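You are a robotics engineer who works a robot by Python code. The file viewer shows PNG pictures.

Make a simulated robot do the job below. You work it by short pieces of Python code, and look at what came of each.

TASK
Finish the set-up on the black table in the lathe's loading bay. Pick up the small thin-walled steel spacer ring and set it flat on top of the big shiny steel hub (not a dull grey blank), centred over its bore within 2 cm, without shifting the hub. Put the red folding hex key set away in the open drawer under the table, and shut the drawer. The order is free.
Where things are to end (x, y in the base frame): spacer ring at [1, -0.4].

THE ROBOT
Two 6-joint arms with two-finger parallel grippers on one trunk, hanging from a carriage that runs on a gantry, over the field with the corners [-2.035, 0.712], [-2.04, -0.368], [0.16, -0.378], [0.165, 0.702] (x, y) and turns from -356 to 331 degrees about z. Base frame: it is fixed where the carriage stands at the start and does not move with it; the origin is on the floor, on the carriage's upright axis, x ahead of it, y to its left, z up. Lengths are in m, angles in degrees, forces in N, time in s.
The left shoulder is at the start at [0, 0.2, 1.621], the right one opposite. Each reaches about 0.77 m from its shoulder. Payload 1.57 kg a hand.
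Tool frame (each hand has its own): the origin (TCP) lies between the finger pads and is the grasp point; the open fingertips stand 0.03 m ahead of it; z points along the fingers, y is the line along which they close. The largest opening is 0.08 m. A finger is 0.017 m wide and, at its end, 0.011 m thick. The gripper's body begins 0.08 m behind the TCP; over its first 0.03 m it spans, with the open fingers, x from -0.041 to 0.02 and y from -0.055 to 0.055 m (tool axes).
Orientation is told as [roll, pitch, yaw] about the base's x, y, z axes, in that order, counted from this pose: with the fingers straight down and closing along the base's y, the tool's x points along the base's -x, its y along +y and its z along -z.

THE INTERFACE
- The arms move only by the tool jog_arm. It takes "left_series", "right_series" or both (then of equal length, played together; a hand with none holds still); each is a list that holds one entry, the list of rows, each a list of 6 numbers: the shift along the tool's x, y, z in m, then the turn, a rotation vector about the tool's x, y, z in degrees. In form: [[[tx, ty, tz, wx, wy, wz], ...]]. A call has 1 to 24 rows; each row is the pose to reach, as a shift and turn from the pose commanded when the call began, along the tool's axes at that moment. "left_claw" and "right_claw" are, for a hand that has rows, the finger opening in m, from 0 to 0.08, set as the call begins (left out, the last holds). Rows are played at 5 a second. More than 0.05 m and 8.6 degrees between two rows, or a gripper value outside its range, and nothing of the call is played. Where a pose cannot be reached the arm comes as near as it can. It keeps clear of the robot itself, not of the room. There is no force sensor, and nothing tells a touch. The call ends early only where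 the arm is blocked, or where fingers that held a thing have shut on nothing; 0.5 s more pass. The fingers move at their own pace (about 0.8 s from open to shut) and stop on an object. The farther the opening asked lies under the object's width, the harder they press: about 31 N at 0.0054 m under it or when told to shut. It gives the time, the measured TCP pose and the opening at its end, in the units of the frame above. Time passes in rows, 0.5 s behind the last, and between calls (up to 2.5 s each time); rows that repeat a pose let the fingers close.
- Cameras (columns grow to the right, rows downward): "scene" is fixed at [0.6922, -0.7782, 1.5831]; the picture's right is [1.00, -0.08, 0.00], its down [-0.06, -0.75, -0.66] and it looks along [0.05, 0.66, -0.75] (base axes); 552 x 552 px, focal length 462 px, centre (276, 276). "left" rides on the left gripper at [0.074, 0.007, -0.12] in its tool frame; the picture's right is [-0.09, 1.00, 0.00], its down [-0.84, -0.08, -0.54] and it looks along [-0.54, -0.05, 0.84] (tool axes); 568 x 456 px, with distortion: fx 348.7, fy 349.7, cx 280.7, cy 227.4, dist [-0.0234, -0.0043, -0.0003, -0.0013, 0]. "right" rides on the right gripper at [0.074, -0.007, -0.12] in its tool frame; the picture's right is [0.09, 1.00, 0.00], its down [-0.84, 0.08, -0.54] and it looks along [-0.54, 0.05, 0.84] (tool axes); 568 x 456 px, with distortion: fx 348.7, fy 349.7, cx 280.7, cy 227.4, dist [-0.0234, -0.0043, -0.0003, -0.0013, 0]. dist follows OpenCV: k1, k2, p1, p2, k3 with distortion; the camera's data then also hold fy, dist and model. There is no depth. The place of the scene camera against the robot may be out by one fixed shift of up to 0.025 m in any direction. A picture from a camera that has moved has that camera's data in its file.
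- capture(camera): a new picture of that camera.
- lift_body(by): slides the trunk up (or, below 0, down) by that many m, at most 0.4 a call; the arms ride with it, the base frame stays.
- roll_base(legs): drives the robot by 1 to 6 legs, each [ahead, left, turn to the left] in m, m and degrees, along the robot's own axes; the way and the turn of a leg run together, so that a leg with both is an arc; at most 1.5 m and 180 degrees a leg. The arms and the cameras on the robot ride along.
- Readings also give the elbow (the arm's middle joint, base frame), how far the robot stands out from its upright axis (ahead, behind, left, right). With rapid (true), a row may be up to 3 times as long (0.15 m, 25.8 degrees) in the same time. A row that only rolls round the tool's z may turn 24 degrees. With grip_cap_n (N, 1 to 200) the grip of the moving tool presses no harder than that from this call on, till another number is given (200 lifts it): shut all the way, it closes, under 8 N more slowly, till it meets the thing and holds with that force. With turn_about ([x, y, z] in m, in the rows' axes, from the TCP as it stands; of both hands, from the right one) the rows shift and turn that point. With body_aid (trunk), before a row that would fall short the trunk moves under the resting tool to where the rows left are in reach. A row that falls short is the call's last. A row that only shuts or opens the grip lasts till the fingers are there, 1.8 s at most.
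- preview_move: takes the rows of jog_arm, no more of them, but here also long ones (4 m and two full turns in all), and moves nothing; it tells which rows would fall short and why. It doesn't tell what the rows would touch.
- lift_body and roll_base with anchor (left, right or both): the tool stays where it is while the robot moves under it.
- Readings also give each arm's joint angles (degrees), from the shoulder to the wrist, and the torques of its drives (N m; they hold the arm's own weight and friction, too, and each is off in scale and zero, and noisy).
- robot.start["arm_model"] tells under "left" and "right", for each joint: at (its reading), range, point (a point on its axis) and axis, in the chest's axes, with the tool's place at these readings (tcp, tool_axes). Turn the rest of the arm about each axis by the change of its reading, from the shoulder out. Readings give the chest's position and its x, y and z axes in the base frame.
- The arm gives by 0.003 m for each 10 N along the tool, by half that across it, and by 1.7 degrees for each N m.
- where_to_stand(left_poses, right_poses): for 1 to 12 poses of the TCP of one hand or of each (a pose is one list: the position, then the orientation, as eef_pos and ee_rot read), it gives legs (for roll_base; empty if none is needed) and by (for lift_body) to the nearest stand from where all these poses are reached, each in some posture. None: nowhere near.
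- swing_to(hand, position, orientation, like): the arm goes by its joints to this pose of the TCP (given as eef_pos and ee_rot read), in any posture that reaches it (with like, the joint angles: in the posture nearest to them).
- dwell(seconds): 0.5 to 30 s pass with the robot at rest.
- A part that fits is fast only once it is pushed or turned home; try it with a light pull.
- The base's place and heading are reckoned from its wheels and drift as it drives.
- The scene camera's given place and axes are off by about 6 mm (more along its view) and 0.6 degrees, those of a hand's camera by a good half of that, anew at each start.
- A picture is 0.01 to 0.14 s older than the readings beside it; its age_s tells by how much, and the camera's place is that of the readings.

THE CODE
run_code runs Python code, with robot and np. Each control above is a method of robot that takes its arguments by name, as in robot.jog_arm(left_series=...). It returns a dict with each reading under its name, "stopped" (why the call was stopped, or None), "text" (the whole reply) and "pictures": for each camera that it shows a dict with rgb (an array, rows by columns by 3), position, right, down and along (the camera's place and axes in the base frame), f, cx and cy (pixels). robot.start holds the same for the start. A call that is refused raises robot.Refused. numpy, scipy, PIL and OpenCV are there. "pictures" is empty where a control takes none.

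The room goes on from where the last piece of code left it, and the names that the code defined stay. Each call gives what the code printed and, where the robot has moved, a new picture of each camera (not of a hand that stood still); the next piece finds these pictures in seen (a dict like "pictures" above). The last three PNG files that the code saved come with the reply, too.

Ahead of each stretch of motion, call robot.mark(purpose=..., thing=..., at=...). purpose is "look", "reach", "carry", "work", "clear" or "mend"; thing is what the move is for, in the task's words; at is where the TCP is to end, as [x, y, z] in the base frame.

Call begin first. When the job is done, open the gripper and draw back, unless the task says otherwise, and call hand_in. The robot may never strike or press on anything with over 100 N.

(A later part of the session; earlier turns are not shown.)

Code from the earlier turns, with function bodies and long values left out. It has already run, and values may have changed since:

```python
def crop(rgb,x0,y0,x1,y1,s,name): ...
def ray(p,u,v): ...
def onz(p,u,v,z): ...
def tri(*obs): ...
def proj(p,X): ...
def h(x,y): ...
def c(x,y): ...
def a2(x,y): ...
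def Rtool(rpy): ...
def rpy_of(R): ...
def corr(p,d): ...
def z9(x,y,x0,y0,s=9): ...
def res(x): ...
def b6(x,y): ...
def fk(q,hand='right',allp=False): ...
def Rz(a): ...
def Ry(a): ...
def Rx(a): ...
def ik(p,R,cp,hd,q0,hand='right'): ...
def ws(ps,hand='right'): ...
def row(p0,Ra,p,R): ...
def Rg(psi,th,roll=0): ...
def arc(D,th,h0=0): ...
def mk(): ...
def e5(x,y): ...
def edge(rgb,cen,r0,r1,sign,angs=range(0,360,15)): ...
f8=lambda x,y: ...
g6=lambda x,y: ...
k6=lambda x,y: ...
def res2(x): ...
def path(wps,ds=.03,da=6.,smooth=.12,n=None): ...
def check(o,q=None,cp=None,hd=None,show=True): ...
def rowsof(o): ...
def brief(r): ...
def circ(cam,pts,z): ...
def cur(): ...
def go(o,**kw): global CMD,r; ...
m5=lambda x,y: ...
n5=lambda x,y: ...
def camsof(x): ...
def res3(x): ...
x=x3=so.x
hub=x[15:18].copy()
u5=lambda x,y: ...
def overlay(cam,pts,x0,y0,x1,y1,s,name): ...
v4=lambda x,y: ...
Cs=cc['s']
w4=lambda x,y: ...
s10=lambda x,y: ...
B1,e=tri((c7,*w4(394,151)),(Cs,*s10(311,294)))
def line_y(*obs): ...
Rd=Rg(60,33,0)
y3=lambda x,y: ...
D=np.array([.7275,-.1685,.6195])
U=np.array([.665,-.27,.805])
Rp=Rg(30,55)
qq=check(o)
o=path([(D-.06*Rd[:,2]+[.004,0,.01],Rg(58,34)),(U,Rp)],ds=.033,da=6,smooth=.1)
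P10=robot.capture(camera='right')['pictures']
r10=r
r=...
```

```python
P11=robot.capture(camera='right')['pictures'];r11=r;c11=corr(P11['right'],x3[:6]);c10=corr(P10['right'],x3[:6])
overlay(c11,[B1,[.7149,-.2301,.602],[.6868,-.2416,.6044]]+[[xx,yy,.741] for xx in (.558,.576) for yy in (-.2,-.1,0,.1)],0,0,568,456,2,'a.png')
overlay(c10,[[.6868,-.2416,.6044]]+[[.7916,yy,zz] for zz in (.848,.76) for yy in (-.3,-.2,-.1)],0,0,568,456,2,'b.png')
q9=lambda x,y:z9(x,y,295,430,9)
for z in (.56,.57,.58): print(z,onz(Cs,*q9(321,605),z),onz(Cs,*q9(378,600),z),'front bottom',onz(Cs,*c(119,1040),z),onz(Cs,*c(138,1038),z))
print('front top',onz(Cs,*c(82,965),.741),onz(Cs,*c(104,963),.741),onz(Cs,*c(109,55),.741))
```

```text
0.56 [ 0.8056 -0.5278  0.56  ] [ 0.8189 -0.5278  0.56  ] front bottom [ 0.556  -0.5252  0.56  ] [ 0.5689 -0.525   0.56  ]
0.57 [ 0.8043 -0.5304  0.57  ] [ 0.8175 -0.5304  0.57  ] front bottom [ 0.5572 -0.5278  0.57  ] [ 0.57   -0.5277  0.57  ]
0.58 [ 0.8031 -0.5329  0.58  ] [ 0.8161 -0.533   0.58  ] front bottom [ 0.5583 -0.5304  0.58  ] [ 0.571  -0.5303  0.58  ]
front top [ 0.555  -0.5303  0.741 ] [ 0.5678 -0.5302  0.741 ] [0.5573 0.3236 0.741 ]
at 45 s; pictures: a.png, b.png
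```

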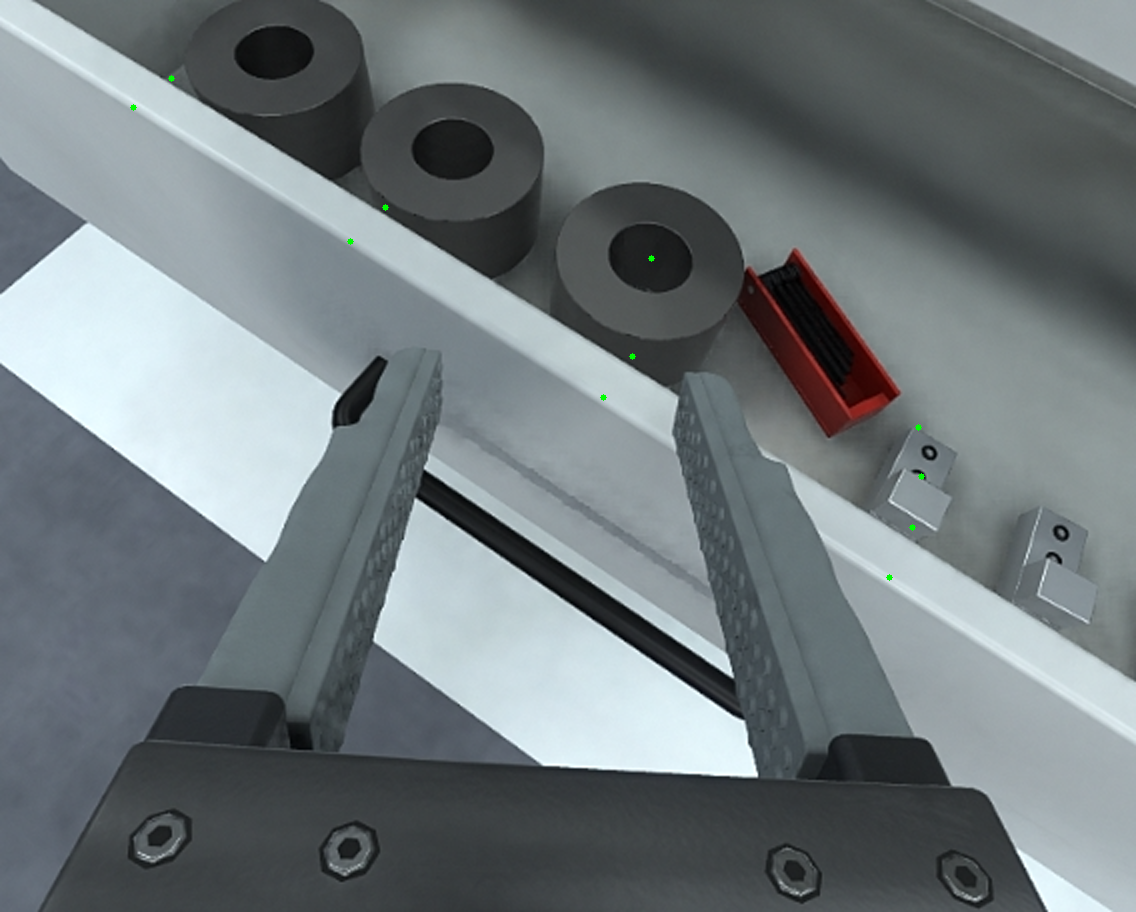

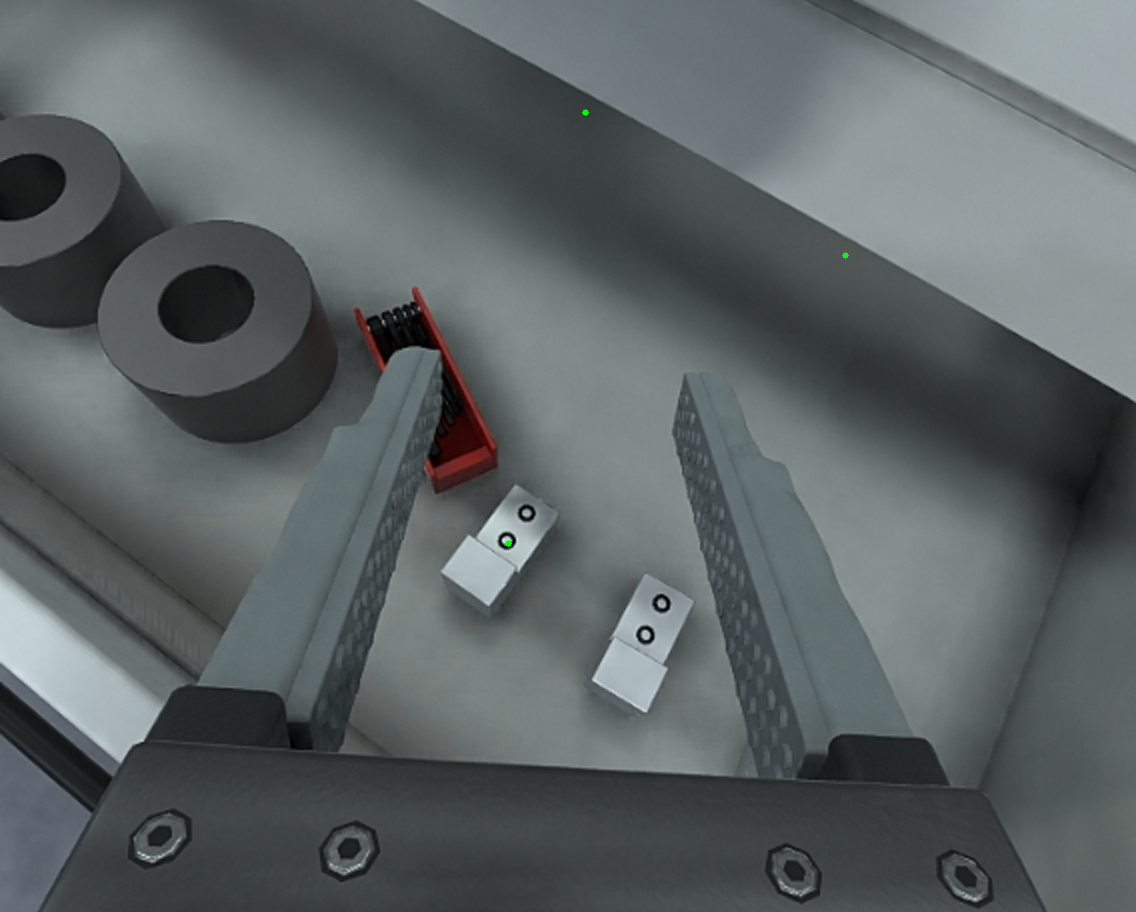

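```python
CMD=(U+np.array(r11['right_eef_pos'])-np.array(r10['right_eef_pos']),Rp);print(CMD[0])
xs=[.512,.511,.511,.512,.516,.523,.531];zs=[.794,.776,.754,.734,.721,.716,.715]
st=np.array([.01,.013,.015]+[.0162]*10+[.013,.01,.007,.004]);xs+=list(.531+np.cumsum(st)*(.766-.531)/st.sum());zs+=[.715]*len(st)
o=[(np.array([a,-.11,b]),Rp) for a,b in zip(xs,zs)];print(len(o))
t=robot.preview_move(right_series=[rowsof(o[:-1]+[(np.array([.785,-.11,.715]),Rp)])])['text'];print(t)
if t.startswith('every'):
    robot.mark(purpose='work',thing='drawer',at=[.778,-.11,.715])
    go(o,right_claw=0.0)
    P12=robot.capture(camera='right')['pictures'];c12=corr(P12['right'],x3[:6]);r12=r
    s12=robot.capture(camera='scene')['pictures']['scene']['rgb'];crop(s12,295,430,375,552,9,'a.png')
    crop(c12['rgb'],0,0,568,456,2,'b.png')
```

```text
[ 0.5131 -0.109   0.8046]
24
every row is in reach
time: 49.9
right_eef_pos: [0.7657, -0.1087, 0.7122]
right_ee_rot: [-0.1, 55.2, -149.6]
right_width: 0.0007
right_joint angles: [80.0, 29.3, 0.0, 48.6, -136.1, 34.6, -55.8]
right_joint torques: [0.2, 10.4, 0.75, 3.96, 0.28, -0.87, 0.12]
right_elbow: [0.3834, -0.2101, 0.9242]
right joints allow a turn about the tool's z of: [220.0, -110.0]
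robot x, y, heading: [0.0108, -0.1898, 81.7]
chest position: [0.0081, -0.1874, 1.172]
stopped None
aim [ 0.766 -0.11   0.715] [   0.   55. -150.]
at 50 s; pictures: scene, right, a.png, b.png
```

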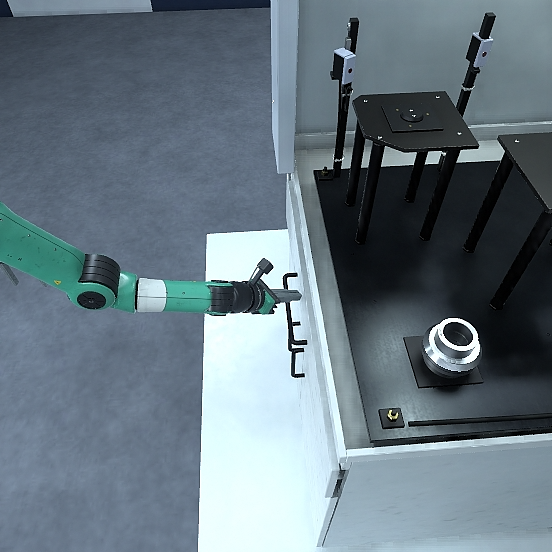

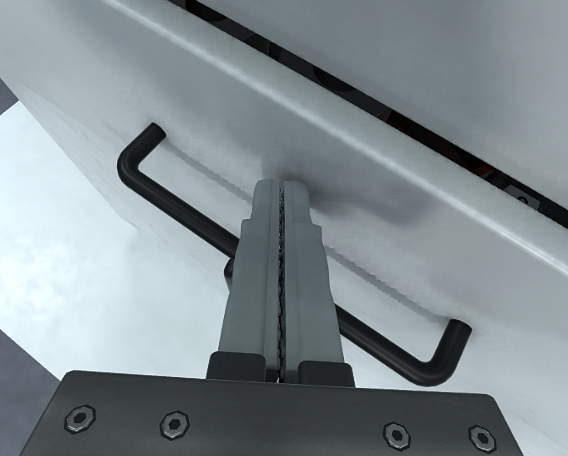

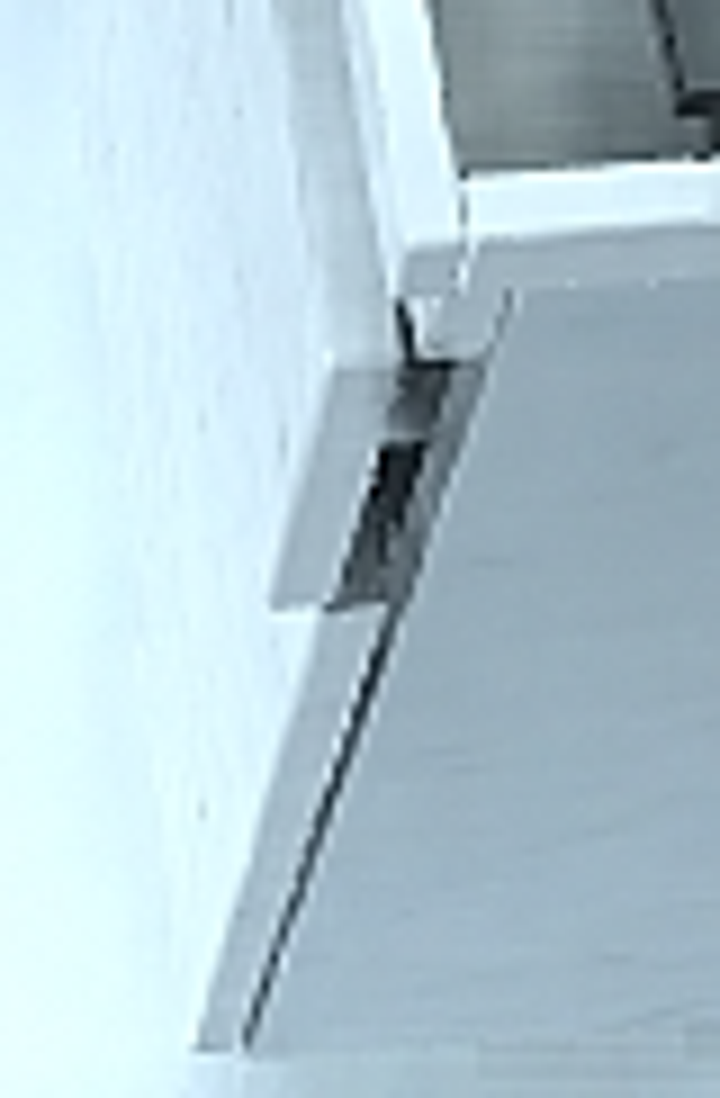

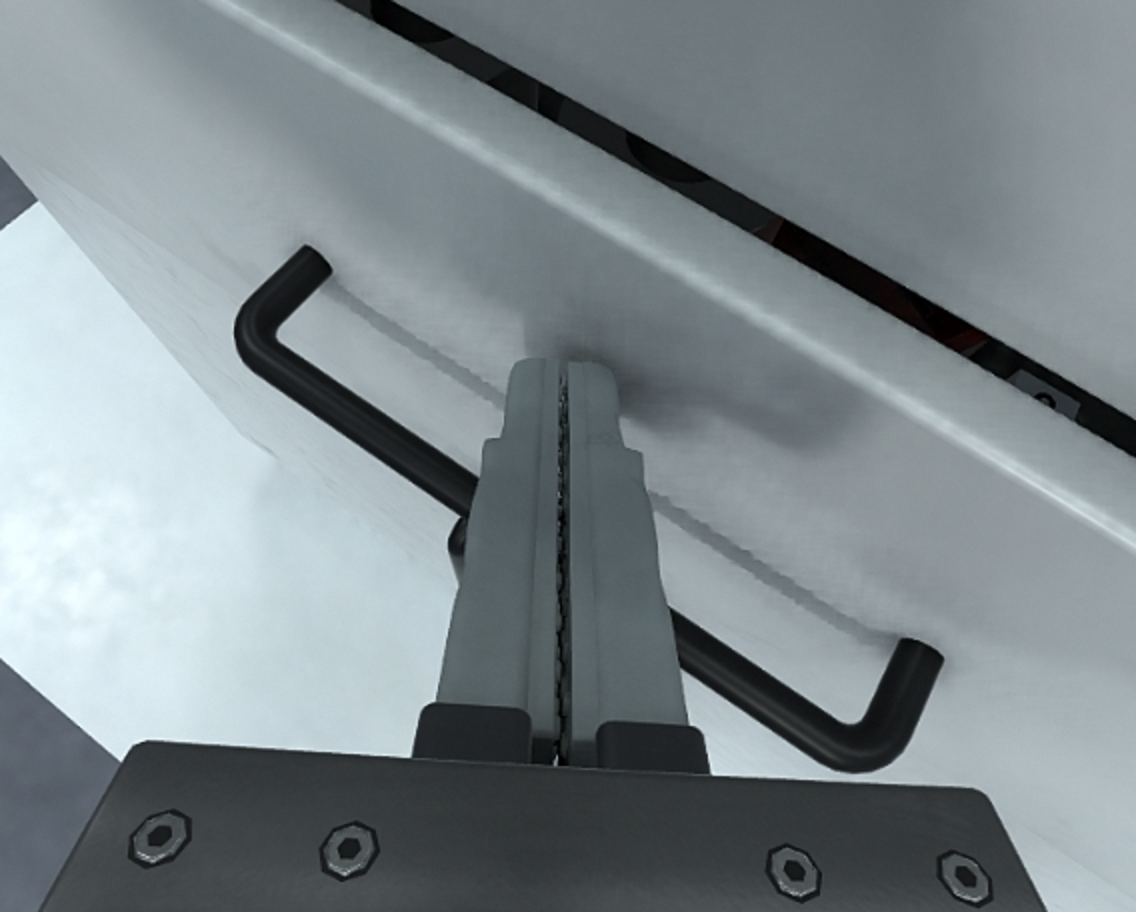

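```python
robot.mark(purpose='work',thing='drawer',at=[.78,-.11,.715])
go(path([([.7805,-.11,.715],Rp)],ds=.006))
s13=robot.capture(camera='scene')['pictures']['scene']['rgb'];crop(s13,295,430,375,552,9,'a.png')
```

```text
time: 51.1
right_eef_pos: [0.7765, -0.109, 0.7128]
right_ee_rot: [-0.1, 55.1, -149.7]
right_width: 0.0005
right_joint angles: [80.1, 34.3, 0.0, 39.6, -131.6, 32.0, -61.1]
right_joint torques: [0.82, 12.34, 0.69, 4.33, 0.48, -1.3, 0.07]
right_elbow: [0.4038, -0.2103, 0.9398]
right joints allow a turn about the tool's z of: [230.0, -110.0]
robot x, y, heading: [0.0108, -0.1899, 81.7]
chest position: [0.0078, -0.1871, 1.1705]
stopped None
aim [ 0.7805 -0.11    0.715 ] [  -0.   55. -150.]
at 51 s; pictures: scene, right, a.png
```

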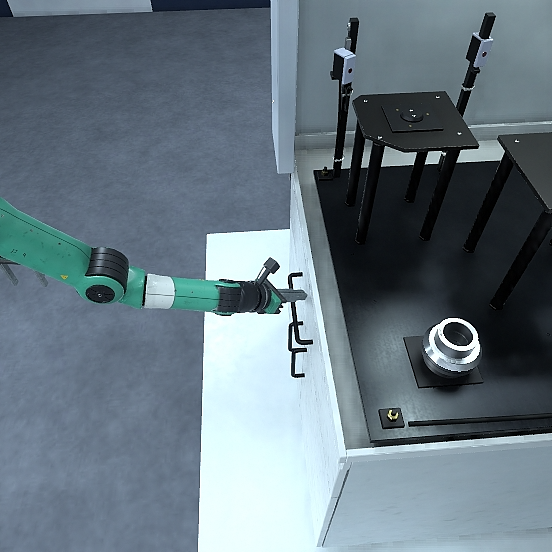

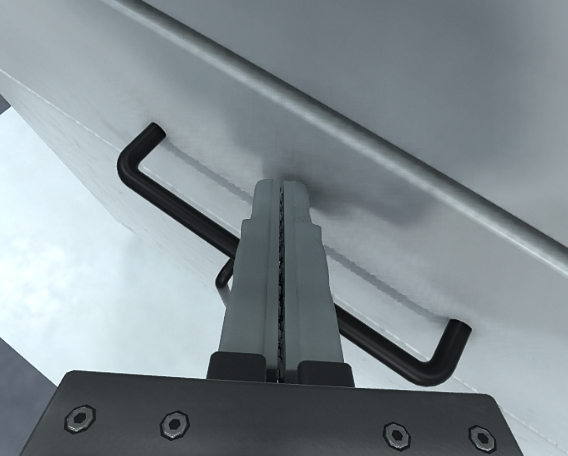

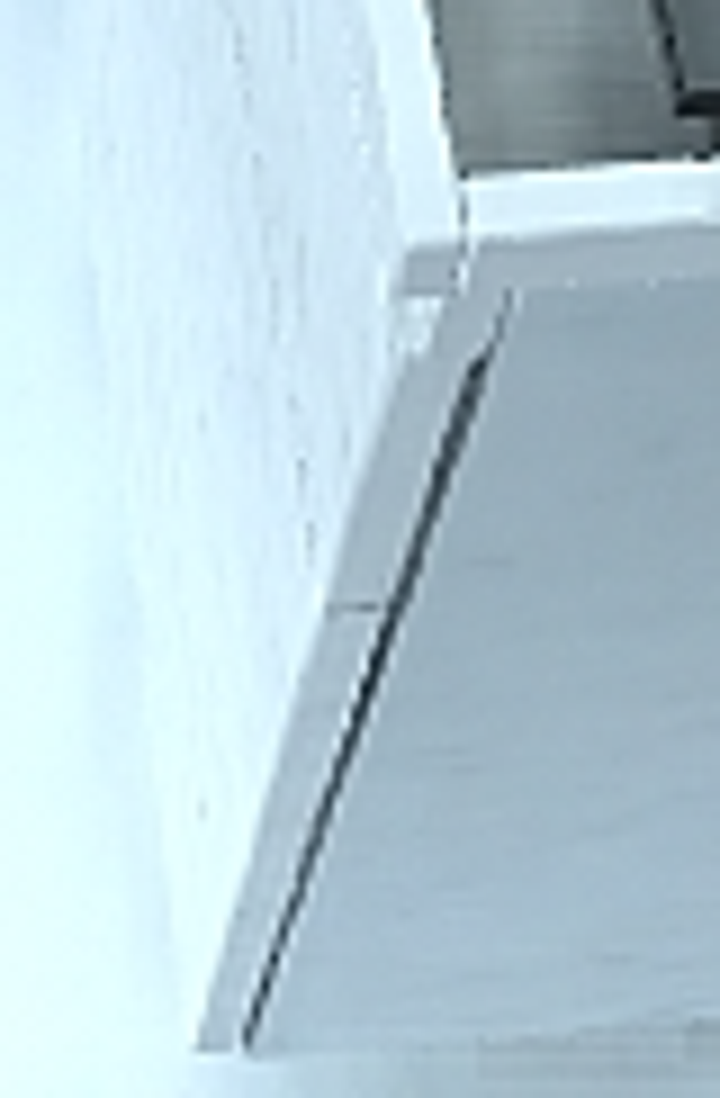

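```python
E=np.array([.64,-.14,.78])
robot.mark(purpose='clear',thing='drawer',at=E.tolist())
p=CMD[0].copy()
go([(p+(E-p)*f,Rp) for f in (.08,.22)])
go(path([(E,Rp)],ds=.035),right_claw=0.08)
sf=robot.capture(camera='scene')['pictures']['scene']['rgb']
crop(sf,295,430,375,552,9,'a.png')
Cf=dict(Cs);Cf['rgb']=sf;an=np.radians(np.arange(0,360,30))
overlay(Cf,[hub+[.0316*np.cos(a),.0316*np.sin(a),.025] for a in an]+[hub+[.0414*np.cos(a),.0414*np.sin(a),0] for a in an],395,300,505,400,9,'b.png')
print(circ(Cs,edge(sf,proj(Cs,hub+[0,0,.025])[0],8,18,1),hub[2]+.025),hub)
```

```text
time: 52.1
right_eef_pos: [0.7515, -0.1161, 0.7271]
right_ee_rot: [0.1, 54.9, -149.6]
right_width: 0.0007
right_joint angles: [80.8, 24.2, 0.0, 61.3, -142.2, 40.8, -48.3]
right_joint torques: [-0.33, 9.79, 0.62, 4.04, 0.42, -0.57, 0.12]
right_elbow: [0.3612, -0.2144, 0.9089]
right joints allow a turn about the tool's z of: [220.0, -120.0]
robot x, y, heading: [0.0108, -0.1899, 81.7]
chest position: [0.0081, -0.1886, 1.1713]
stopped None
aim [ 0.7496 -0.1166  0.7293] [   0.   55. -150.]
time: 53.7
right_eef_pos: [0.6401, -0.1417, 0.7788]
right_ee_rot: [0.4, 55.0, -149.6]
right_width: 0.0801
right_joint angles: [85.6, 1.6, 0.0, 106.2, -148.9, 61.8, -37.2]
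right_joint torques: [0.22, 5.18, 0.74, 4.33, 0.6, -0.52, 0.06]
right_elbow: [0.2463, -0.2229, 0.8706]
right joints allow a turn about the tool's z of: [210.0, -130.0]
robot x, y, heading: [0.0108, -0.1899, 81.7]
chest position: [0.008, -0.1886, 1.1713]
stopped None
aim [ 0.64 -0.14  0.78] [  -0.   55. -150.]
(array([ 1.0022, -0.3994,  0.0235]), np.float64(0.00032266402314898464)) [ 1.0027 -0.4003  0.9254]
at 54 s; pictures: scene, right, a.png, b.png
```

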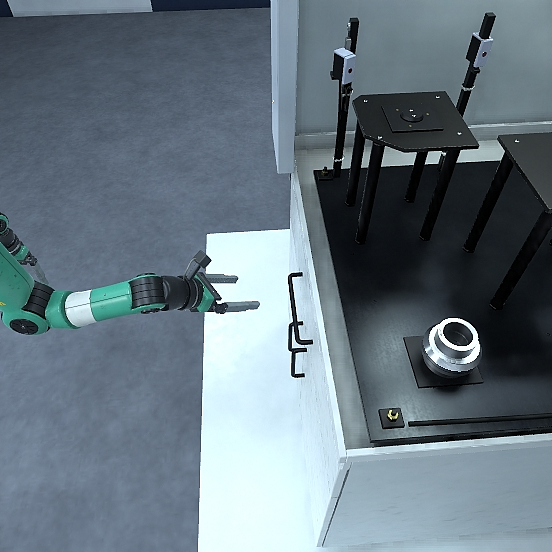

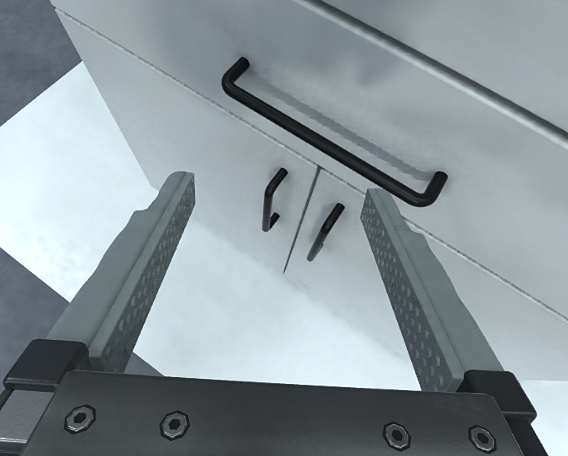

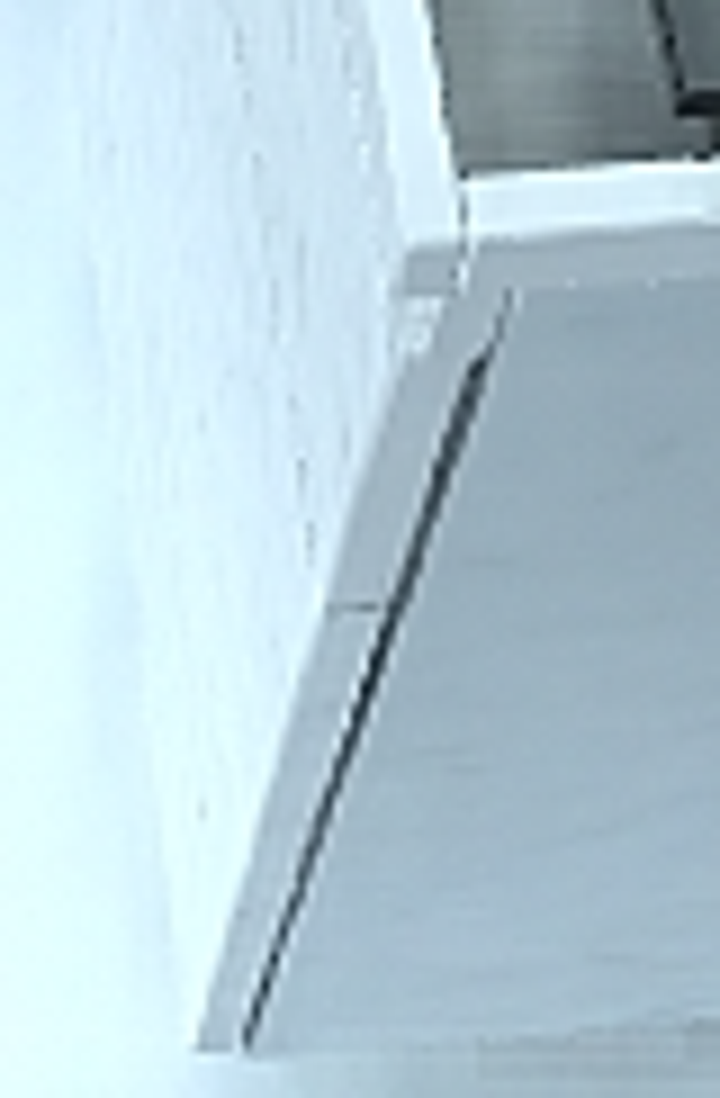

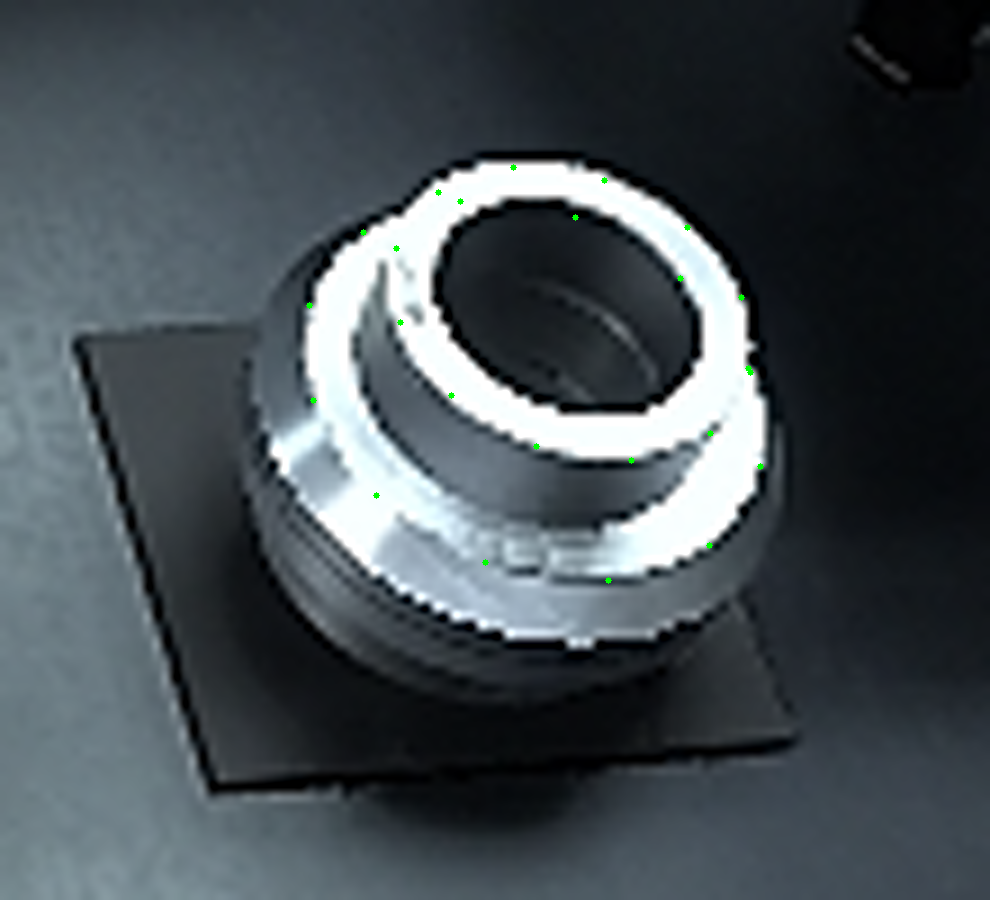

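Request:
hand_in()

```text
Handed in.
```

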